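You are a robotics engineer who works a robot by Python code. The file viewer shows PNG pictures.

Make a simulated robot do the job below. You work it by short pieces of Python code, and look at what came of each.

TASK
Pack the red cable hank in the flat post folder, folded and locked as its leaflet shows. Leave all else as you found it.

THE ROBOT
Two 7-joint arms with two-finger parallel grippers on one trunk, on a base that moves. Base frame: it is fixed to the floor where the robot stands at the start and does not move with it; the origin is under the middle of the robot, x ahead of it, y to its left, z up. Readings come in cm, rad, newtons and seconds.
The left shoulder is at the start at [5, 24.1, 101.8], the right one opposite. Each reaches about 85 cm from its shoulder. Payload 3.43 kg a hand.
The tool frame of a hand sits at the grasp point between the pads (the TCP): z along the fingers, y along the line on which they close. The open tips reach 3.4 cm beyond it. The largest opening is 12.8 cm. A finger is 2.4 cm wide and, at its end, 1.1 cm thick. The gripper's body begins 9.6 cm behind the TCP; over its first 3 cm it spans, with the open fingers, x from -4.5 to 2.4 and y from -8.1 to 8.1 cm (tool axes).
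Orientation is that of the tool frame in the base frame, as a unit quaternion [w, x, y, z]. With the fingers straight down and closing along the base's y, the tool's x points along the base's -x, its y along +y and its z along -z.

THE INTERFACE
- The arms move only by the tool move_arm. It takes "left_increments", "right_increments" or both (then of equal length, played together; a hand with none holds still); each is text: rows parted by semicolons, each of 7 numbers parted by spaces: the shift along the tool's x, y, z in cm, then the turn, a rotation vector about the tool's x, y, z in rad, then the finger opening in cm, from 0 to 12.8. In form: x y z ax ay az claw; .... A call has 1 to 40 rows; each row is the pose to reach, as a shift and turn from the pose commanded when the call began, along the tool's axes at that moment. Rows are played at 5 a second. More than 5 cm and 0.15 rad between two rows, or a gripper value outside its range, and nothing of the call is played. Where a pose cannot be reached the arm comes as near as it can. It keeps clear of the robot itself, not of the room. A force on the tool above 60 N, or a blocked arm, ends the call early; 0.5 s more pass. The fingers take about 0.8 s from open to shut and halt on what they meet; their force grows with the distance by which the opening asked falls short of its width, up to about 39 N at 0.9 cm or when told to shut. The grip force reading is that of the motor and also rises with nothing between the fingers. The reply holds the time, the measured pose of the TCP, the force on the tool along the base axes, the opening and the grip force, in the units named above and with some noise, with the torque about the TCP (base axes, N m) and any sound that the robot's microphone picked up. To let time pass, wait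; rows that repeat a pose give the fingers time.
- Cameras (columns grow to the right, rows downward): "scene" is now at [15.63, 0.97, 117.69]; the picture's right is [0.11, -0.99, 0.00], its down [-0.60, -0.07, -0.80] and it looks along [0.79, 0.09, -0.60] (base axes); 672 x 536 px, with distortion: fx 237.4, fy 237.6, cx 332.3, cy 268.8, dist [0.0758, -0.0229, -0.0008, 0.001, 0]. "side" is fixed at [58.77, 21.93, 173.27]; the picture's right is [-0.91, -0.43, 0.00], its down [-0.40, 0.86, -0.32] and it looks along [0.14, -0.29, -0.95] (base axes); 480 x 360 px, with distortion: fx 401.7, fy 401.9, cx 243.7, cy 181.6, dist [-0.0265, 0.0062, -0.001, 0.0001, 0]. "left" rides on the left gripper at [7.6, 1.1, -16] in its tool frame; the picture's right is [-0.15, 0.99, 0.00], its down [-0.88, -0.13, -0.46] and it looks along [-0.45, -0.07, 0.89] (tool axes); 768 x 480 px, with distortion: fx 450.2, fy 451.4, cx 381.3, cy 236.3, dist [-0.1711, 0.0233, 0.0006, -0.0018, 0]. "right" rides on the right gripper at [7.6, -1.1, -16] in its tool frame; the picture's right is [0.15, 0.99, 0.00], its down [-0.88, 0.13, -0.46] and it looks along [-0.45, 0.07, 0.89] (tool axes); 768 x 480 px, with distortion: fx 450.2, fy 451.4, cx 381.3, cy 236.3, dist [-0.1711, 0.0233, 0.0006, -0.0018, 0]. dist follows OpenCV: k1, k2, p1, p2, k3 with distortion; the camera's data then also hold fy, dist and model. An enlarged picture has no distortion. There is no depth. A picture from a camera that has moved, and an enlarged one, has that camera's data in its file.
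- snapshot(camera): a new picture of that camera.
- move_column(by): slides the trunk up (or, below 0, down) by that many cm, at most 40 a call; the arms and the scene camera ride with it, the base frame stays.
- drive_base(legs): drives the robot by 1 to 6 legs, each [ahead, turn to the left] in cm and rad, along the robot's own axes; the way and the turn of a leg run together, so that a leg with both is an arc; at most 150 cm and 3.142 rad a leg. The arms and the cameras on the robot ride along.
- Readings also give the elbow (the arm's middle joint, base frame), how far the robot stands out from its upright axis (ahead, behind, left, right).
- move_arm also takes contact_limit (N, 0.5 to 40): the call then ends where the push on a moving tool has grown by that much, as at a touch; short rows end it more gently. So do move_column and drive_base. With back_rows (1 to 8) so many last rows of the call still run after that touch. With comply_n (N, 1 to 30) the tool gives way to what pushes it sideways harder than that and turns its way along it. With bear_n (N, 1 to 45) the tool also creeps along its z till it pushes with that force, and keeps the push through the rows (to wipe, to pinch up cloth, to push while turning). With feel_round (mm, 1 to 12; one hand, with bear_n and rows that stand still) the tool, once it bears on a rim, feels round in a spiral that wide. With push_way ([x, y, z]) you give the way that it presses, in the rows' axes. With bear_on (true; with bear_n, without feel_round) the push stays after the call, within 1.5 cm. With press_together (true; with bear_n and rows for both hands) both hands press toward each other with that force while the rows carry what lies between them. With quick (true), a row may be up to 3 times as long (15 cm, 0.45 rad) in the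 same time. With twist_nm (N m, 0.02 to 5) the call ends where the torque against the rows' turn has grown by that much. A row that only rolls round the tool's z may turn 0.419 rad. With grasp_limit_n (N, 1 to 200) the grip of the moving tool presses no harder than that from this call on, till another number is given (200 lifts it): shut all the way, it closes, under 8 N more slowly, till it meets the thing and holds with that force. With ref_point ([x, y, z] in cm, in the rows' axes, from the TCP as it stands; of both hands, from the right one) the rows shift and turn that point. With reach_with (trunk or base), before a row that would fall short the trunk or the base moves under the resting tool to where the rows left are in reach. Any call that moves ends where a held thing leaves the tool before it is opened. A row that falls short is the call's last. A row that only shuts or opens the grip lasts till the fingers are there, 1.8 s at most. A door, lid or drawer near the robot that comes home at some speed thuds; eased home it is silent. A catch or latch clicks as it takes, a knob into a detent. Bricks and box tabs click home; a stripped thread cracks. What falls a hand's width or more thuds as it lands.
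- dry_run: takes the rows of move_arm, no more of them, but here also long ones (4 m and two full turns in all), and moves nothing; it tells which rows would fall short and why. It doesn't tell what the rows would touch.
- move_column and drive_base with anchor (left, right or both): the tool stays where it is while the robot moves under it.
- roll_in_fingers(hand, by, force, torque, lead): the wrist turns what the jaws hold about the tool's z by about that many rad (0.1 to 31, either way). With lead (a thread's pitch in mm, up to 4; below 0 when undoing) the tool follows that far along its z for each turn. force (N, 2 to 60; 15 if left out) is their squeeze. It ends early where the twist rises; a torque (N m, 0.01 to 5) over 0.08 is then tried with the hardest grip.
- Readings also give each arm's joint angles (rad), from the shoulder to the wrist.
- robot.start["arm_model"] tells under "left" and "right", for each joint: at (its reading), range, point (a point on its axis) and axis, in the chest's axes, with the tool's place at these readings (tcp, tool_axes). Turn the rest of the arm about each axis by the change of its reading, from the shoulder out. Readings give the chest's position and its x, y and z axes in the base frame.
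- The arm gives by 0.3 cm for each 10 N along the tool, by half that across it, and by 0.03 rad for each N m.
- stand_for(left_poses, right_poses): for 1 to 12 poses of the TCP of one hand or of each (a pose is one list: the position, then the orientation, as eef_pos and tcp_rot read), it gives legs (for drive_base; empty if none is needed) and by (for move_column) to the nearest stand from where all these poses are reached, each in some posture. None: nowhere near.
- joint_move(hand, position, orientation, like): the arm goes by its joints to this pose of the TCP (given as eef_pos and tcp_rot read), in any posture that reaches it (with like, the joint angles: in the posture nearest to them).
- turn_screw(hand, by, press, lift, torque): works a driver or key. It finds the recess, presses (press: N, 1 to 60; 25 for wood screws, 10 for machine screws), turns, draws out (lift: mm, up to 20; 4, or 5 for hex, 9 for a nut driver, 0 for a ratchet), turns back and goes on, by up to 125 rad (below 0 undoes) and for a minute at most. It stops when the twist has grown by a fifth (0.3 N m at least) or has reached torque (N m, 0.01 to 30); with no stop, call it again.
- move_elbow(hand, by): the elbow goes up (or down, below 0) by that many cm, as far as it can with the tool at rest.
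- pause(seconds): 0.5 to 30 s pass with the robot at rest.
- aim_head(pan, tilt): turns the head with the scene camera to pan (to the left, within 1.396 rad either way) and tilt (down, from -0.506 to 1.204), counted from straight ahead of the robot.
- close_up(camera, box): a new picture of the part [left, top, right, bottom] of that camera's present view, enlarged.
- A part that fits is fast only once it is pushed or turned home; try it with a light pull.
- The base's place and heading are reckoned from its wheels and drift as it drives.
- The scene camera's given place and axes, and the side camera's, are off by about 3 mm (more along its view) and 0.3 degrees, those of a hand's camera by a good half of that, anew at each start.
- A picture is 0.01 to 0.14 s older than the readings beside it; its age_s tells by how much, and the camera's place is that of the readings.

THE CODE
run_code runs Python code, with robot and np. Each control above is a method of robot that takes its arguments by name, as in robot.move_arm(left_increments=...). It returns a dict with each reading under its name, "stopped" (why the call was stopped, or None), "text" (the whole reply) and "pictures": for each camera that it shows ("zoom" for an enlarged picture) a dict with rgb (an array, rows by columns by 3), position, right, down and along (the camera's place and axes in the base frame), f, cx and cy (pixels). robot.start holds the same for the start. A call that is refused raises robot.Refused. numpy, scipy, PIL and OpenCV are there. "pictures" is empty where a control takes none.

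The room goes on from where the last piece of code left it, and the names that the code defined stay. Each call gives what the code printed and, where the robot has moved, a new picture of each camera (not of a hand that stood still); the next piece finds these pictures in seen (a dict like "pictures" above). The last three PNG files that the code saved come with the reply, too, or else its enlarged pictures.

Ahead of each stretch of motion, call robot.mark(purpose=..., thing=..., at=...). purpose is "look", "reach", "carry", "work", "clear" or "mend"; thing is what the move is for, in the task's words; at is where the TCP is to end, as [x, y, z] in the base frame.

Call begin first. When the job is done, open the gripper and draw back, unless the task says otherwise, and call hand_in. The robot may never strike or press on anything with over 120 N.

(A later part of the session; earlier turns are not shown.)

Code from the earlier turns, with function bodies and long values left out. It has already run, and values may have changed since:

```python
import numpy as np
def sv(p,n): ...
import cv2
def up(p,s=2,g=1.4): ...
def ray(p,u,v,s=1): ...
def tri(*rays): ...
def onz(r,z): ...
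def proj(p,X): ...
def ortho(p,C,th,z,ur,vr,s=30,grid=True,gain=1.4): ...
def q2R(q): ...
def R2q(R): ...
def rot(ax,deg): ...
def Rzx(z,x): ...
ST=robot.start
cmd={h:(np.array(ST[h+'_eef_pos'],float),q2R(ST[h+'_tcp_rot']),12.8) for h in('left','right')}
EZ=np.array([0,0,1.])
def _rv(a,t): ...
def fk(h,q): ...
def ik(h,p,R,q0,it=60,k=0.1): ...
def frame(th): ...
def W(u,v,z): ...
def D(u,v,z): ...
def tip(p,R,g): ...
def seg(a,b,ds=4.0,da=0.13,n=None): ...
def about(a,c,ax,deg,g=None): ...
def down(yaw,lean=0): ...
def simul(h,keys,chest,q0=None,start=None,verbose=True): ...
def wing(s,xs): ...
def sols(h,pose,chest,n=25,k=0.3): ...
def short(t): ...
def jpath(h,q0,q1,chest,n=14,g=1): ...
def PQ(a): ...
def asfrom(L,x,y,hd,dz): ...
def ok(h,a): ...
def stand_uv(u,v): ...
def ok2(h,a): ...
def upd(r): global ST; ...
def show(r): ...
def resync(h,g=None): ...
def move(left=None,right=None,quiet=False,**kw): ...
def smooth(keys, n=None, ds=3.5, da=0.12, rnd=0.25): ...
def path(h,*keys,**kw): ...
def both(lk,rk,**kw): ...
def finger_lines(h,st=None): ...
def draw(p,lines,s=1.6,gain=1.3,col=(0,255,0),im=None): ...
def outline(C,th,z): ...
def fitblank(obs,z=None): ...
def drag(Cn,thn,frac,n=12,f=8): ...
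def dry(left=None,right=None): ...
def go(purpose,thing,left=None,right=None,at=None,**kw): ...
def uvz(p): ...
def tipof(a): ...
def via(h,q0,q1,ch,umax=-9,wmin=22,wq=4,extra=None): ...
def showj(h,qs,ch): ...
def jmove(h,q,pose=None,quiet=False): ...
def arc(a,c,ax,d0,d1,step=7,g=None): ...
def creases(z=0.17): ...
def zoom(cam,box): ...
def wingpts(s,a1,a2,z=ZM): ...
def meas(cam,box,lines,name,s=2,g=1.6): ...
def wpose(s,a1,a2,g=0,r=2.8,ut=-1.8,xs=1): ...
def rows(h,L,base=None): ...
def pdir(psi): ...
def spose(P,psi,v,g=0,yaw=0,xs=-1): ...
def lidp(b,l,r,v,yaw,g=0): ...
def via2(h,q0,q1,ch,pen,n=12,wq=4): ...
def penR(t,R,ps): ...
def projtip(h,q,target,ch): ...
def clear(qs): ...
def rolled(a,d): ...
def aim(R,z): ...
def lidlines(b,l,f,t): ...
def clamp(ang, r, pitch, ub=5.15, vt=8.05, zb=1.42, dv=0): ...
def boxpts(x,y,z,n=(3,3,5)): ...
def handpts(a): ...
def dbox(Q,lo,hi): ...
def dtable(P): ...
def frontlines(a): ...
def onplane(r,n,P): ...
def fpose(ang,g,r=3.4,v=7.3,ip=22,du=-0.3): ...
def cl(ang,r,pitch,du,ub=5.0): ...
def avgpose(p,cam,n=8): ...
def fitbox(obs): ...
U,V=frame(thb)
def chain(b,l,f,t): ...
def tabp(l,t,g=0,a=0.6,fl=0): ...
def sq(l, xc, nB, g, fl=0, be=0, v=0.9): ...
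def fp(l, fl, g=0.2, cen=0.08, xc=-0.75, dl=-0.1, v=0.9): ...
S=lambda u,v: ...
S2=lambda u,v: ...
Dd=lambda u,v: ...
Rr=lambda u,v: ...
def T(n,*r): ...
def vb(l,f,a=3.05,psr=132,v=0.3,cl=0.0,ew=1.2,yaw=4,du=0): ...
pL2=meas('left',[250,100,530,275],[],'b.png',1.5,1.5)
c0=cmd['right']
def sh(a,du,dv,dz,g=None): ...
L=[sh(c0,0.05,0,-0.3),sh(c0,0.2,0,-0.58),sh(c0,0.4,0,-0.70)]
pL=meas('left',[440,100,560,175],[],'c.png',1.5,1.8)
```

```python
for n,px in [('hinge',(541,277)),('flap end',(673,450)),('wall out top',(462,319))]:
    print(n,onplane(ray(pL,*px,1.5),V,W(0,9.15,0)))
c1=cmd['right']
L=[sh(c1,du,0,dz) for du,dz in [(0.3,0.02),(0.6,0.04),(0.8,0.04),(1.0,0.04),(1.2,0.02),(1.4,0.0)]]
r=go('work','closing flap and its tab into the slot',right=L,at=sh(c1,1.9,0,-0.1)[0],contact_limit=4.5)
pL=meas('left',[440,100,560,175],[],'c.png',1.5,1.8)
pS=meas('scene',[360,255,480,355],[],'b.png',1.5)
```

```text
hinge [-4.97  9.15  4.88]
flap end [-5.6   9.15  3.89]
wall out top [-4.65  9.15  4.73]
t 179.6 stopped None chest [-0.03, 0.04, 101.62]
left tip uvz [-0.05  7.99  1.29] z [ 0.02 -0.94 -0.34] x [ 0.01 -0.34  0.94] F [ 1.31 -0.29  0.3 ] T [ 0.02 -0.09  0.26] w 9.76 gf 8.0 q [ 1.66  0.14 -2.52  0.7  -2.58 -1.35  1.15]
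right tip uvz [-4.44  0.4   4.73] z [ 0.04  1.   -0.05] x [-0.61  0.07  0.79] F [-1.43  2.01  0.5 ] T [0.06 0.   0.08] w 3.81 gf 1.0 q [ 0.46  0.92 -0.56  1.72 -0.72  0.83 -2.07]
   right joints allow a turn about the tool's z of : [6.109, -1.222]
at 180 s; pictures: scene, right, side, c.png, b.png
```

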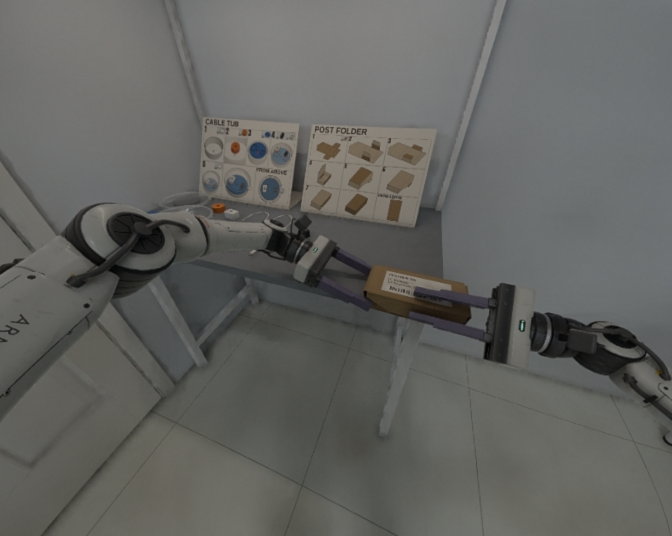

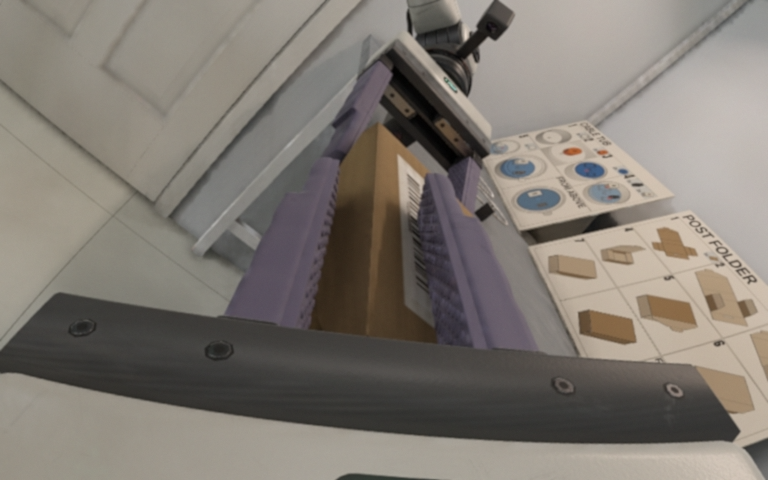

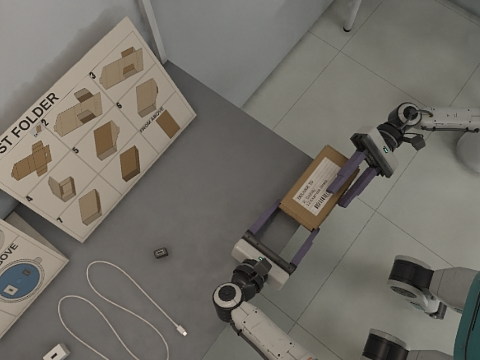

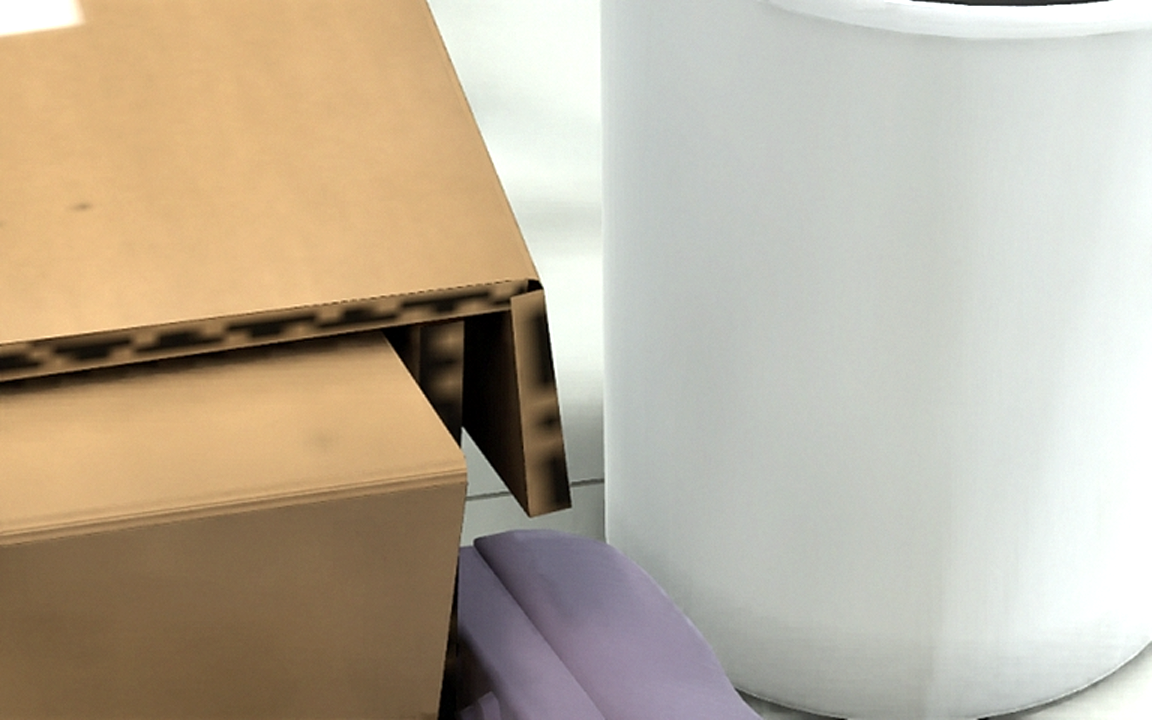

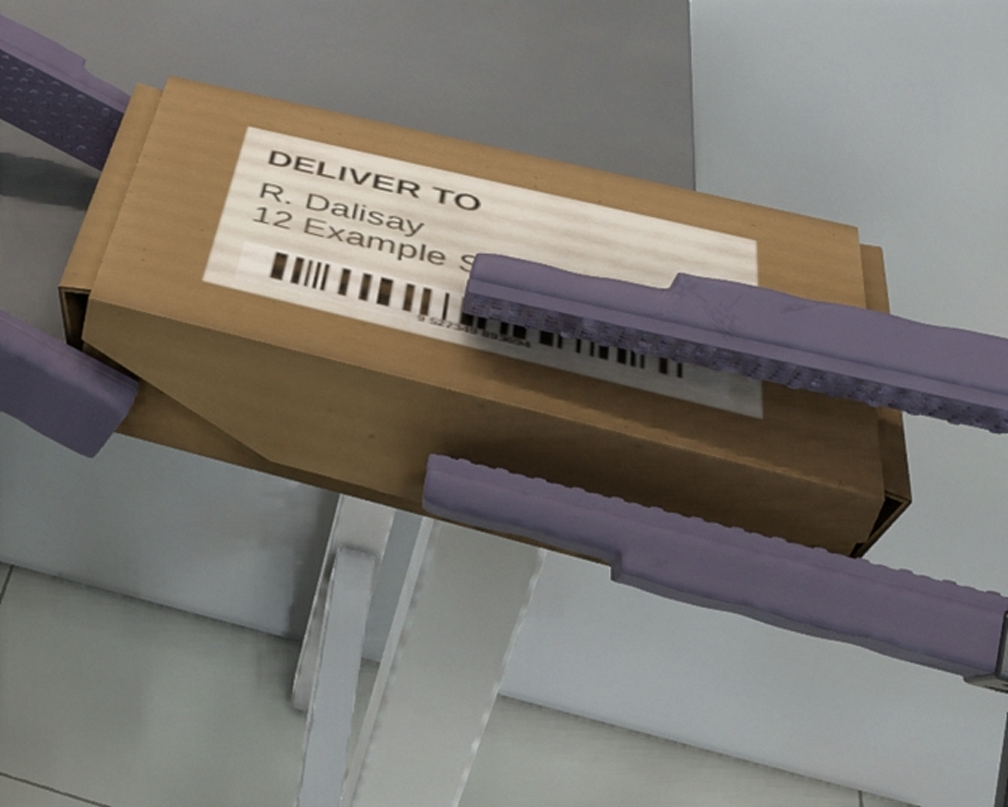

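```python
for n,px in [('hinge',(527,294)),('flap end',(550,513)),('wall out top',(463,321))]:
    print(n,onplane(ray(pL,*px,1.5),V,W(0,9.15,0)))
pS=meas('scene',[385,298,425,330],[],'b.png',1.5,2.5)
```

```text
hinge [-4.98  9.15  4.73]
flap end [-5.14  9.15  3.55]
wall out top [-4.71  9.15  4.63]
at 180 s; pictures: b.png
```

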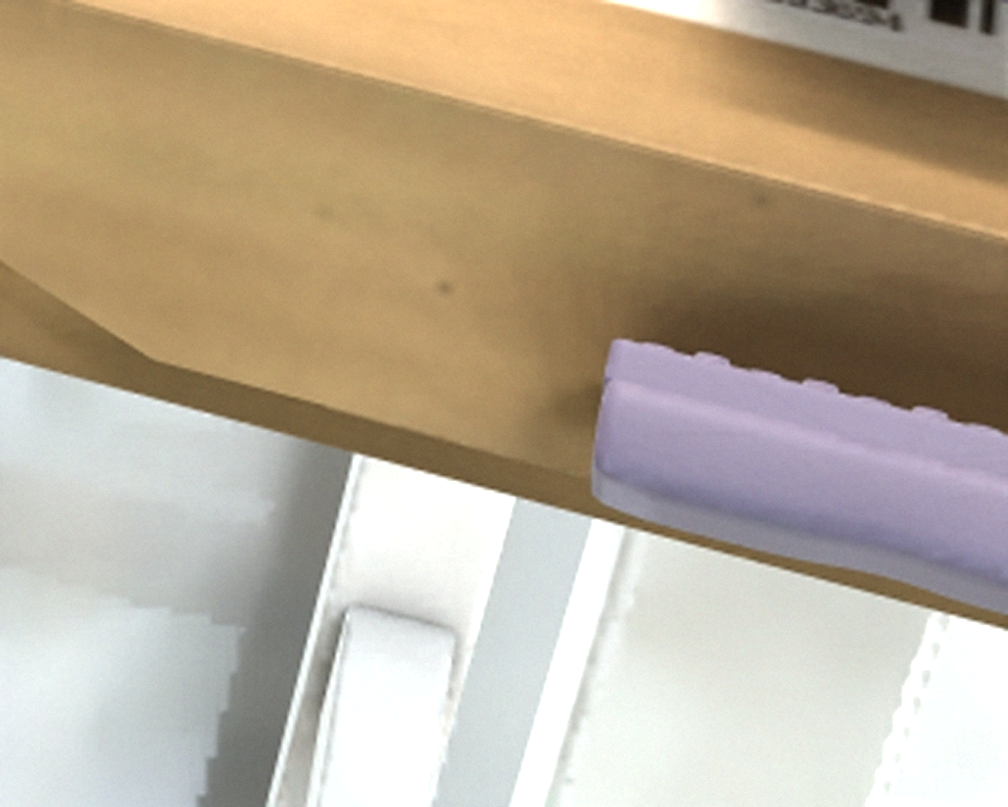

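```python
L=[sh(c1,du,0,dz) for du,dz in [(1.58,0),(1.74,0),(1.87,0),(1.98,0),(2.06,0)]]
r=go(None,None,right=L,contact_limit=5)
print([l for l in r['text'].split('\n') if 'sound' in l.lower() or 'click' in l.lower() or 'heard' in l.lower()])
pL=meas('left',[440,100,560,175],[],'c.png',1.5,1.8)
pS=meas('scene',[360,255,480,355],[],'b.png',1.5)
```

```text
t 180.9 stopped None chest [-0.03, 0.04, 101.62]
left tip uvz [0.17 8.13 1.35] z [ 0.03 -0.94 -0.34] x [ 0.01 -0.34  0.94] F [4.34 0.37 0.9 ] T [ 0.04 -0.03  0.45] w 9.77 gf 8.2 q [ 1.66  0.15 -2.52  0.71 -2.57 -1.34  1.15]
right tip uvz [-4.02  0.29  4.63] z [ 0.04  1.   -0.06] x [-0.61  0.07  0.79] F [-4.75 -1.19  1.2 ] T [0.02 0.1  0.14] w 3.83 gf 2.4 q [ 0.48  0.91 -0.57  1.7  -0.72  0.85 -2.06]
   right joints allow a turn about the tool's z of : [6.109, -1.222]
   heard : click
['heard: click']
at 181 s; pictures: scene, right, side, c.png, b.png
```

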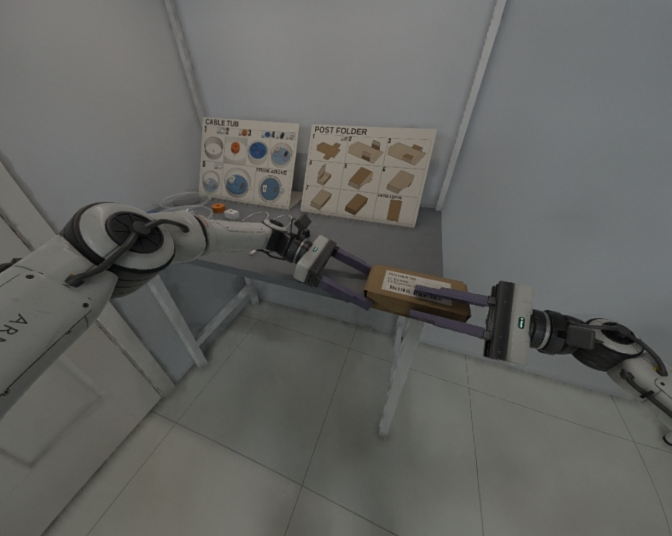

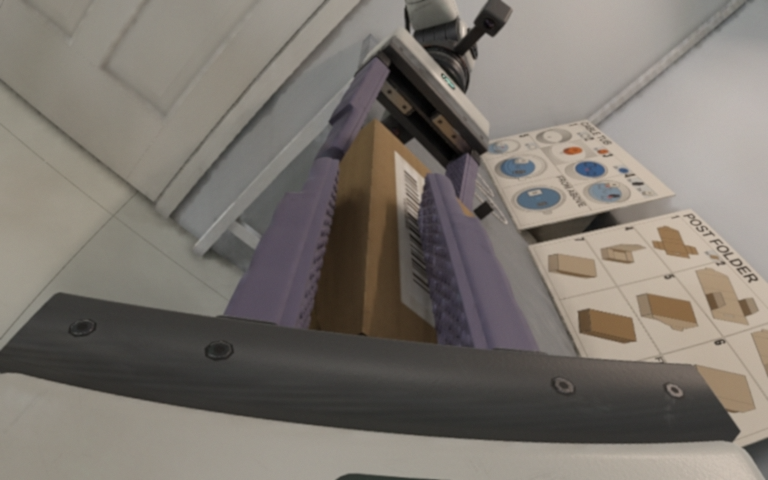

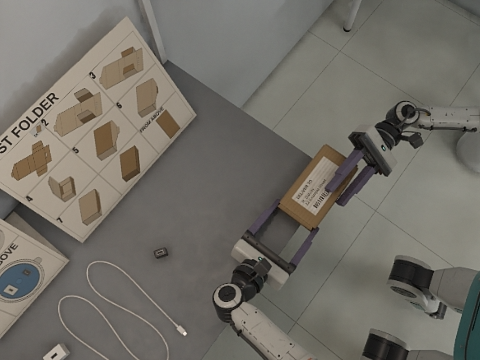

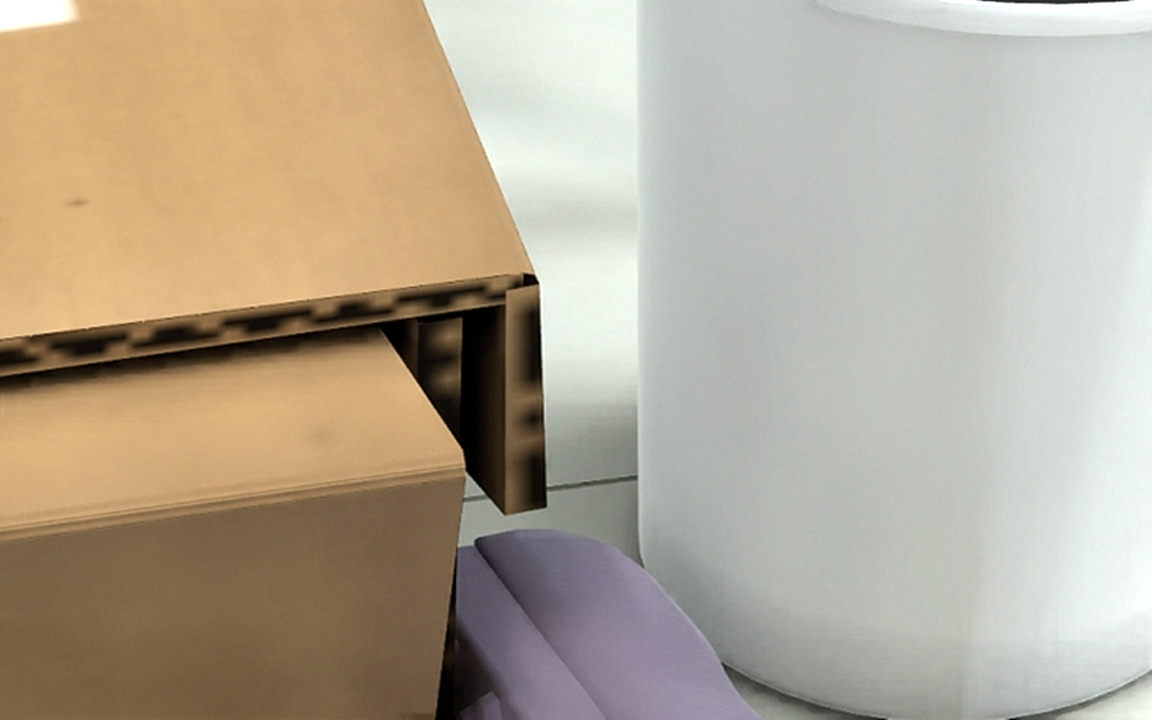

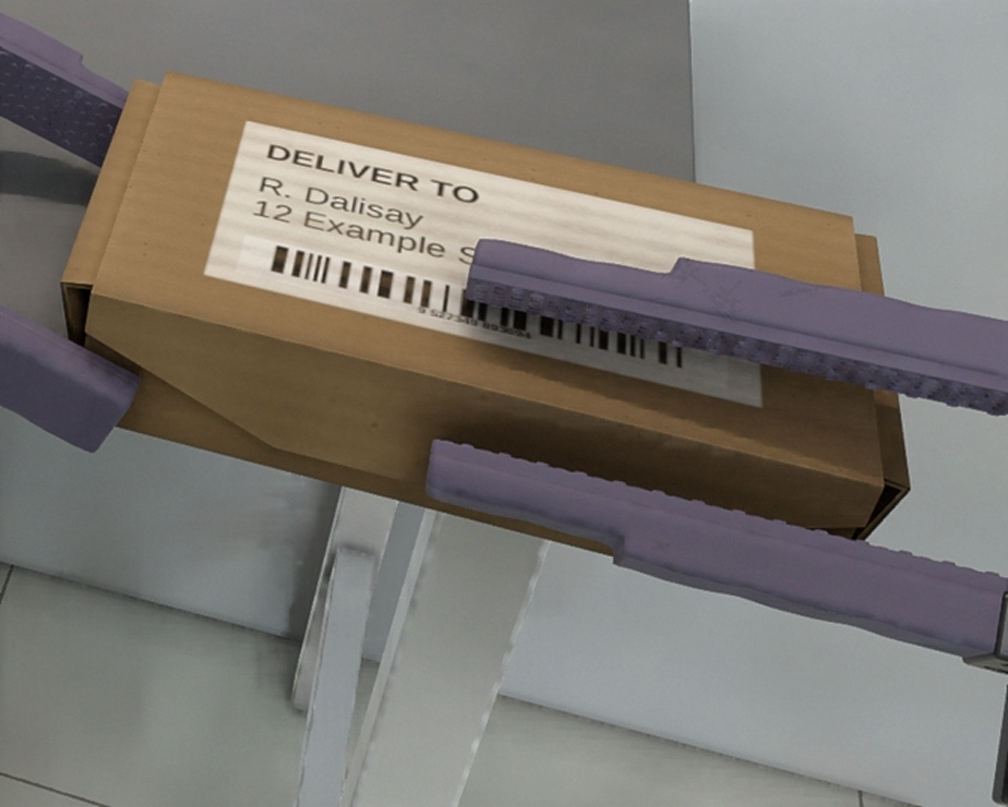

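```python
L=[sh(c1,1.7,0,0.1),sh(c1,1.2,-0.2,0.5),sh(c1,0.8,-0.8,1.0)]
r=go('clear','closing flap of the post folder',right=L)
pL=meas('left',[440,100,560,175],[],'c.png',1.5,1.8)
pS=meas('scene',[360,255,480,355],[],'b.png',1.5)
```

```text
t 182.0 stopped None chest [-0.01, -0.07, 101.84]
left tip uvz [-0.05  7.97  1.35] z [ 0.02 -0.94 -0.34] x [ 0.01 -0.34  0.94] F [ 1.29 -0.19 -0.7 ] T [-0.01  0.01  0.12] w 9.76 gf 8.0 q [ 1.66  0.14 -2.52  0.7  -2.58 -1.35  1.15]
right tip uvz [-5.1  -0.51  5.68] z [ 0.05  1.   -0.06] x [-0.61  0.07  0.79] F [-0.49  0.29  0.8 ] T [0.04 0.   0.02] w 3.79 gf 0.2 q [ 0.45  0.97 -0.56  1.76 -0.68  0.82 -2.07]
   right joints allow a turn about the tool's z of : [6.109, -1.222]
at 182 s; pictures: scene, right, side, c.png, b.png
```

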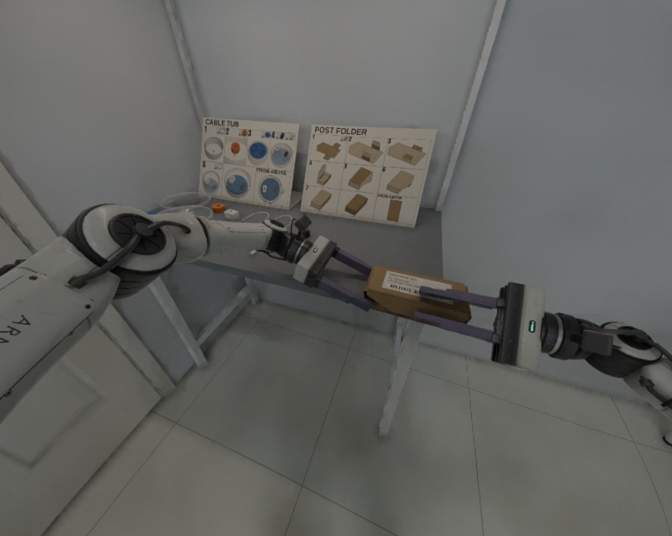

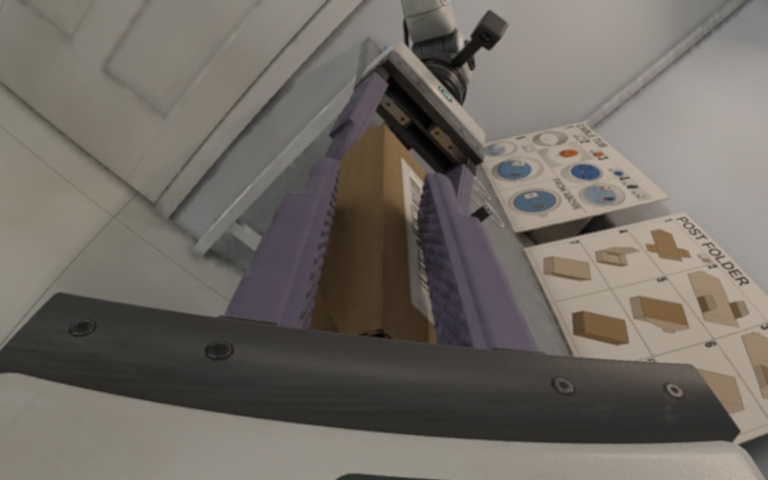

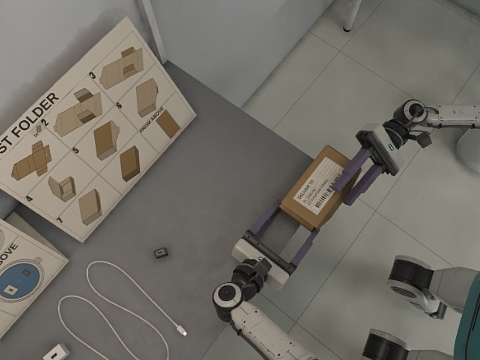

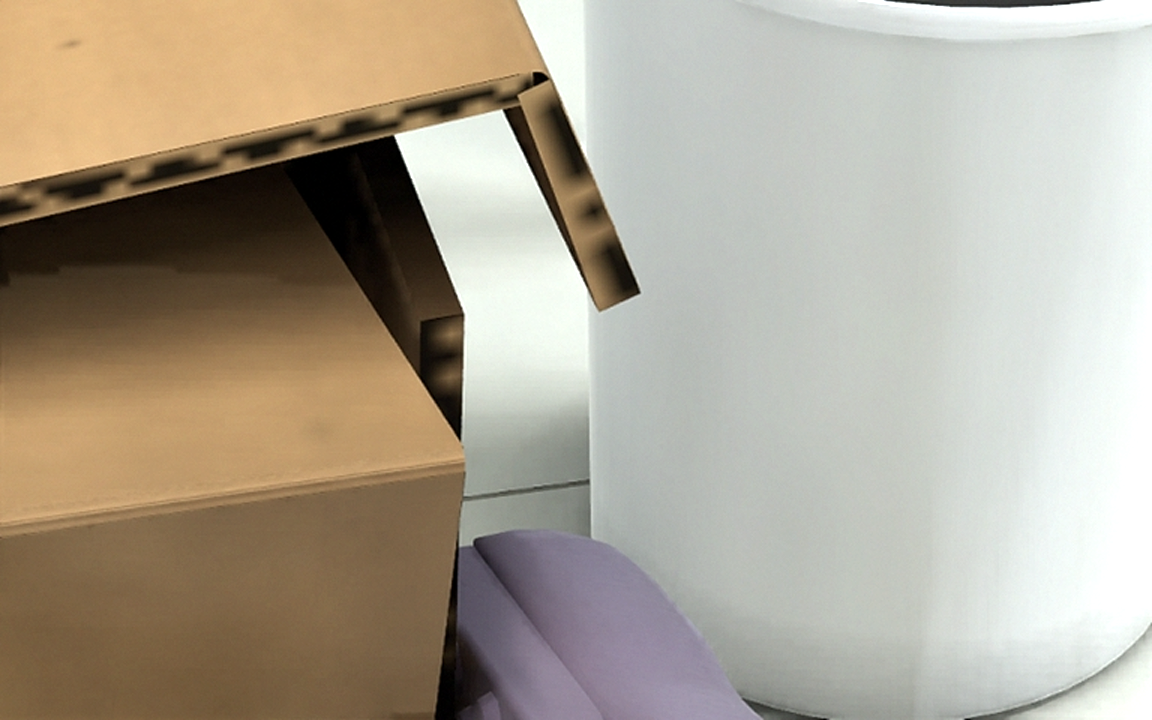

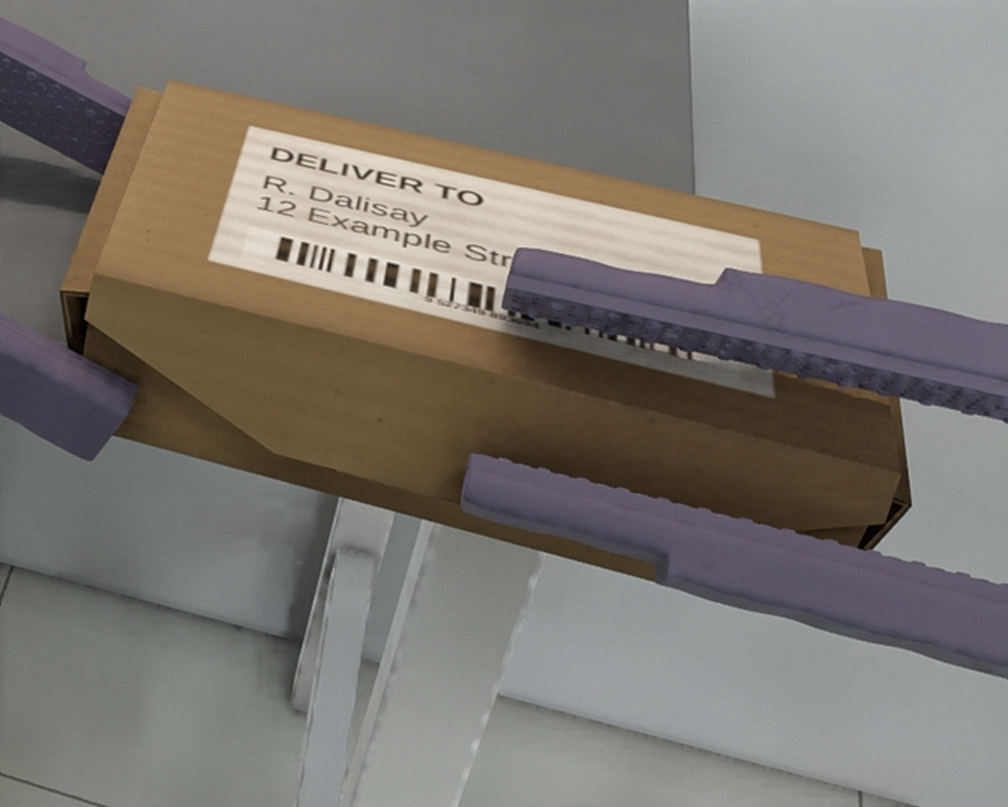

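```python
for n,px in [('hinge',(534,88)),('flap end',(620,302)),('wall out top',(464,315))]:
    print(n,onplane(ray(pL,*px,1.5),V,W(0,9.15,0)))
print(r['text'])
pS=meas('scene',[385,293,425,325],[],'a.png',1.5,2.5)
pR=meas('right',[270,230,430,345],[],'b.png',1.5,2.2)
pL3=meas('left',[455,105,515,145],[],'c.png',1.3,3.5)
```

```text
hinge [-4.84  9.15  5.82]
flap end [-5.26  9.15  4.73]
wall out top [-4.61  9.15  4.77]
time_s: 182.0
left_eef_pos: [57.49, -1.02, 82.52]
left_tcp_rot: [-0.448, -0.511, 0.641, -0.356]
left_contact_force: [1.2, -0.5, -0.7]
left_wrist_torque: [-0.01, 0.01, 0.12]
left_gripper_width: 9.76
left_finger_force: 8.0
left_joint angles: [1.655, 0.141, -2.522, 0.696, -2.578, -1.354, 1.145]
left_elbow: [36.01, 27.24, 102.63]
right_eef_pos: [48.82, -14.37, 85.87]
right_tcp_rot: [-0.21, 0.413, 0.598, 0.654]
right_contact_force: [-0.4, 0.4, 0.8]
right_wrist_torque: [0.04, -0.01, 0.02]
right_gripper_width: 3.79
right_finger_force: 0.2
right_joint angles: [0.45, 0.967, -0.559, 1.765, -0.681, 0.817, -2.066]
right_elbow: [14.88, -49.0, 85.95]
right joints allow a turn about the tool's z of: [6.109, -1.222]
trunk travel left (down, up): [-18.9, 21.2]
robot x, y, heading: [-0.2, -0.09, 0.001]
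stands out: [67.5, 28.0, 34.2, 56.3]
chest position: [-0.01, -0.07, 101.84]
chest axes: [[1.0, 0.0, 0.0], [0.0, 1.0, 0.0], [0.0, 0.0, 1.0]]
head pan, tilt: [0.112, 0.648]
at 182 s; pictures: a.png, b.png, c.png
```

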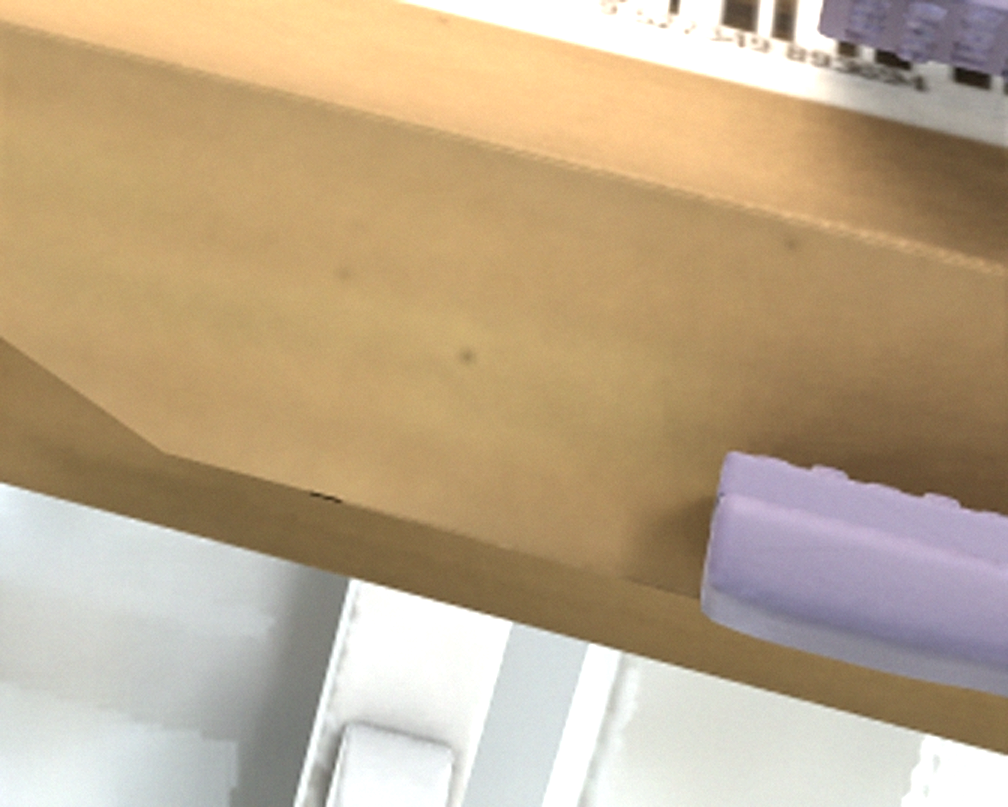

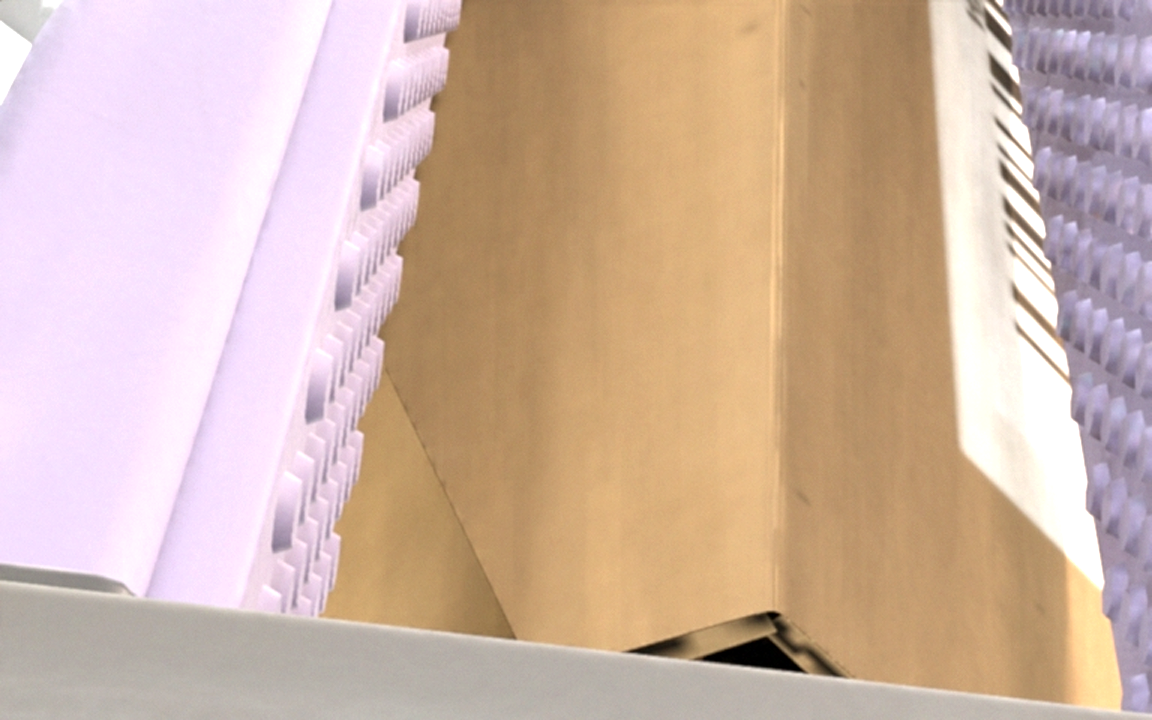

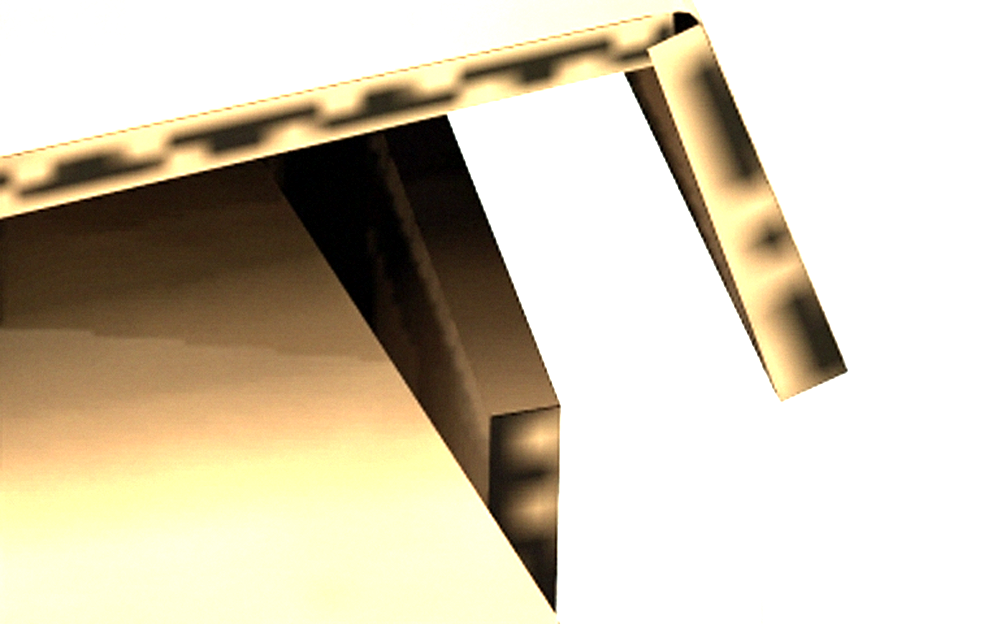

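```python
M3=np.stack([U,V,EZ])
crops=[]
def log(r,tag):
    F=lambda h:(M3@np.array(r.get(h+'_mean force',r[h+'_contact_force']))).round(1)
    Tq=lambda h:(M3@np.array(r[h+'_wrist_torque'])).round(2)
    R=q2R(r['right_tcp_rot'])
    print(tag,'t',r['time_s'],'stop',r['stopped'],'heard',r.get('heard'),'tip',uvz(np.array(r['right_eef_pos'])+3.4*R[:,2]),'FR',F('right'),'TR',Tq('right'),'FL',F('left'),'TL',Tq('left'),'gf',r['right_finger_force'])
    p=zoom('left',[470,118,530,168]); im=up(p,0.7,1.8).copy(); im=im[:,90:-90].copy(); cv2.putText(im,str(tag),(5,20),0,0.7,(255,0,0),2); crops.append(im)
def strip(name,k=3):
    ims=crops+[np.zeros_like(crops[0])]*(-len(crops)%k)
    sv(np.vstack([np.hstack(ims[i:i+k]) for i in range(0,len(ims),k)]),name)
L=[sh(c1,0.4,-0.5,0.8),sh(c1,0.15,-0.1,0.3),sh(c1,0.15,0,0.02),sh(c1,0.4,0,0.02),sh(c1,0.7,0,0.04),sh(c1,0.95,0,0.04),sh(c1,1.2,0,0.06),sh(c1,1.4,0,0.08)]
r=go('mend','closing flap and its tab into the slot',right=L,at=sh(c1,1.9,0,0.08)[0],contact_limit=4.5,quiet=True); log(r,1.4)
du=1.4
while not r['stopped'] and not r.get('heard') and du<2.0:
    du+=0.15
    r=move(right=[sh(c1,du,0,0.08)],quiet=True); log(r,round(du,2))
strip('a.png')
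```

```text
1.4 t 184.1 stop None heard None tip [-4.79  0.37  4.78] FR [-3.2 -1.   1.3] TR [0.01 0.04 0.14] FL [ 3.8 -0.2 -0.1] TL [ 0.04 -0.01  0.33] gf 1.5
1.55 t 184.6 stop None heard None tip [-4.62  0.28  4.74] FR [-4.8 -0.3  1.5] TR [0.02 0.11 0.17] FL [5.7 0.9 0.1] TL [ 0.03 -0.    0.47] gf 2.0
1.7 t 185.0 stop None heard None tip [-4.59  0.31  4.73] FR [-4.6 -1.3  2.1] TR [0.05 0.17 0.18] FL [4.5 1.3 0.1] TL [ 0.01 -0.06  0.45] gf 1.9
1.85 t 185.6 stop None heard None tip [-4.35  0.21  4.79] FR [-7.2 -1.8  3.2] TR [0.03 0.15 0.25] FL [6.9 2.7 0. ] TL [-0.02 -0.09  0.55] gf 2.2
2.0 t 186.1 stop None heard None tip [-4.21  0.47  4.82] FR [-7.6 -3.5  2.5] TR [0.05 0.15 0.31] FL [8.1 2.5 0.6] TL [-0.01 -0.08  0.6 ] gf 2.8
2.15 t 186.6 stop None heard None tip [-4.25  0.34  4.71] FR [-7.8 -3.6  3.1] TR [-0.01  0.2   0.29] FL [ 8.2  2.9 -0.2] TL [-0.03 -0.03  0.65] gf 3.1
at 187 s; pictures: scene, right, left, side, a.png
```

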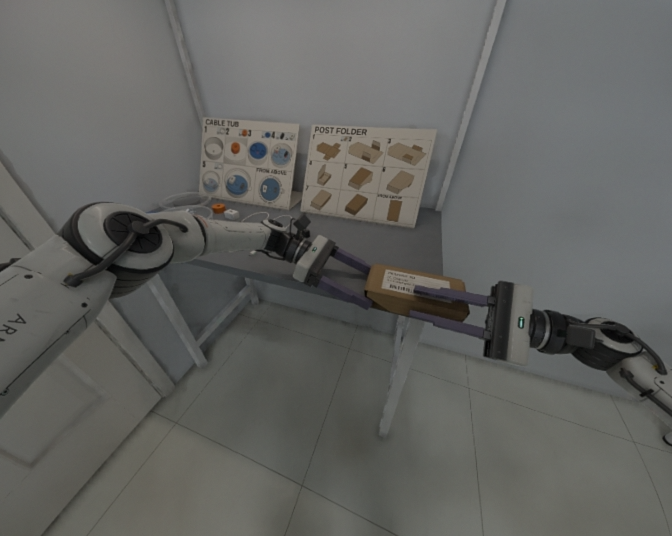

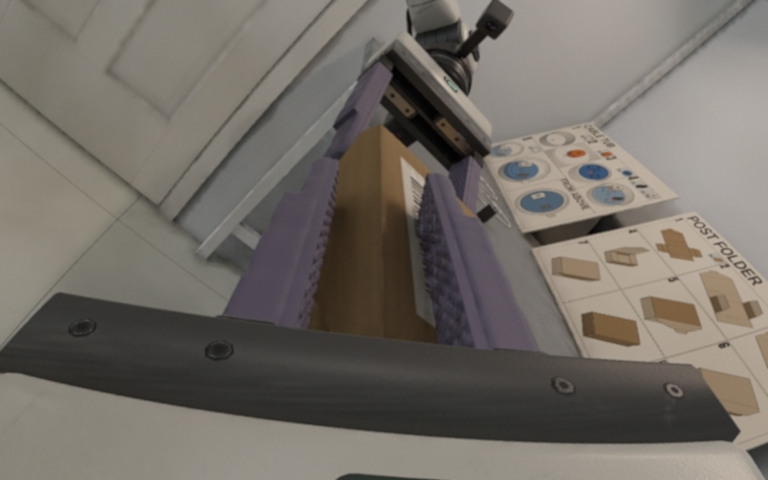

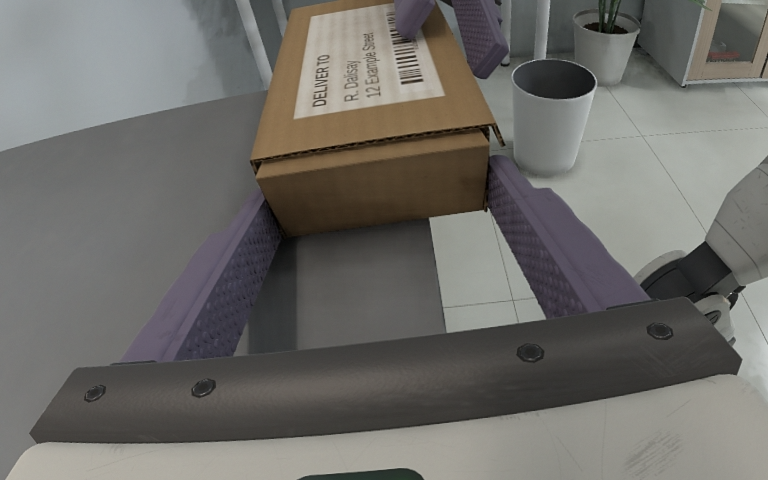

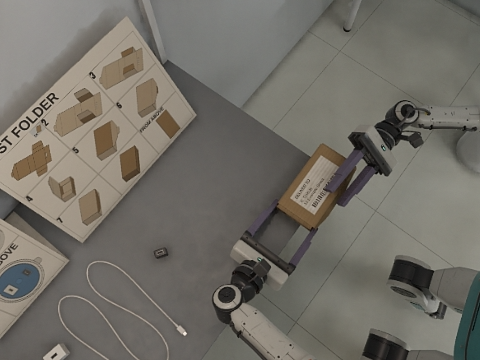

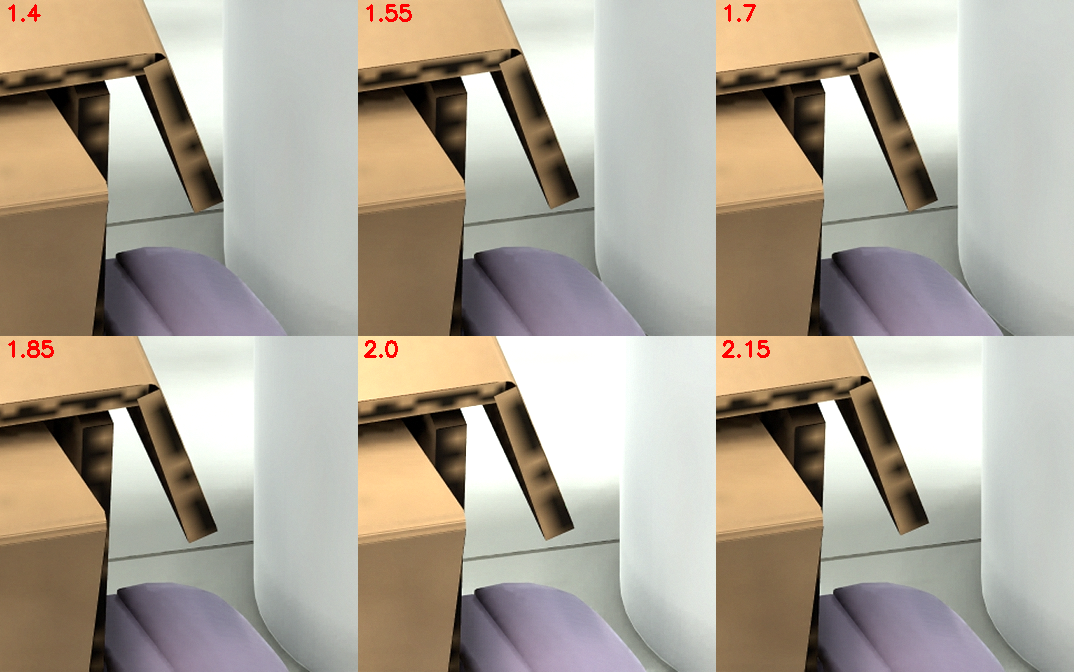

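```python
L=[sh(c1,1.6,0,0.08),sh(c1,1.0,0,0.15),sh(c1,0.55,0,0.45)]
r=move(right=L)
pL=meas('left',[440,100,560,175],[],'c.png',1.5,1.8)
HL=np.array([4.75,4.82]); LL_=9.75; LF=3.43
pS=meas('scene',[360,255,480,355],lidlines(90,87.5,66,90)+frontlines(90),'b.png',1.5)
pD=meas('side',[272,138,372,238],lidlines(90,87.5,66,90),'a.png',2.0,1.3)
```

```text
t 187.7 stopped None chest [0.0, -0.07, 101.84]
left tip uvz [-0.07  8.03  1.25] z [ 0.02 -0.94 -0.34] x [ 0.01 -0.34  0.94] F [0.29 0.07 0.2 ] T [ 0.02 -0.    0.06] w 9.74 gf 8.7 q [ 1.66  0.14 -2.52  0.7  -2.58 -1.36  1.15]
right tip uvz [-5.32  0.49  5.1 ] z [ 0.04  1.   -0.06] x [-0.61  0.07  0.79] F [-0.19 -0.87 -0.7 ] T [-0.02  0.03  0.  ] w 3.77 gf 0.3 q [ 0.45  0.94 -0.57  1.77 -0.7   0.8  -2.06]
   right joints allow a turn about the tool's z of : [6.109, -1.222]
at 188 s; pictures: scene, right, left, side, c.png, b.png, a.png
```

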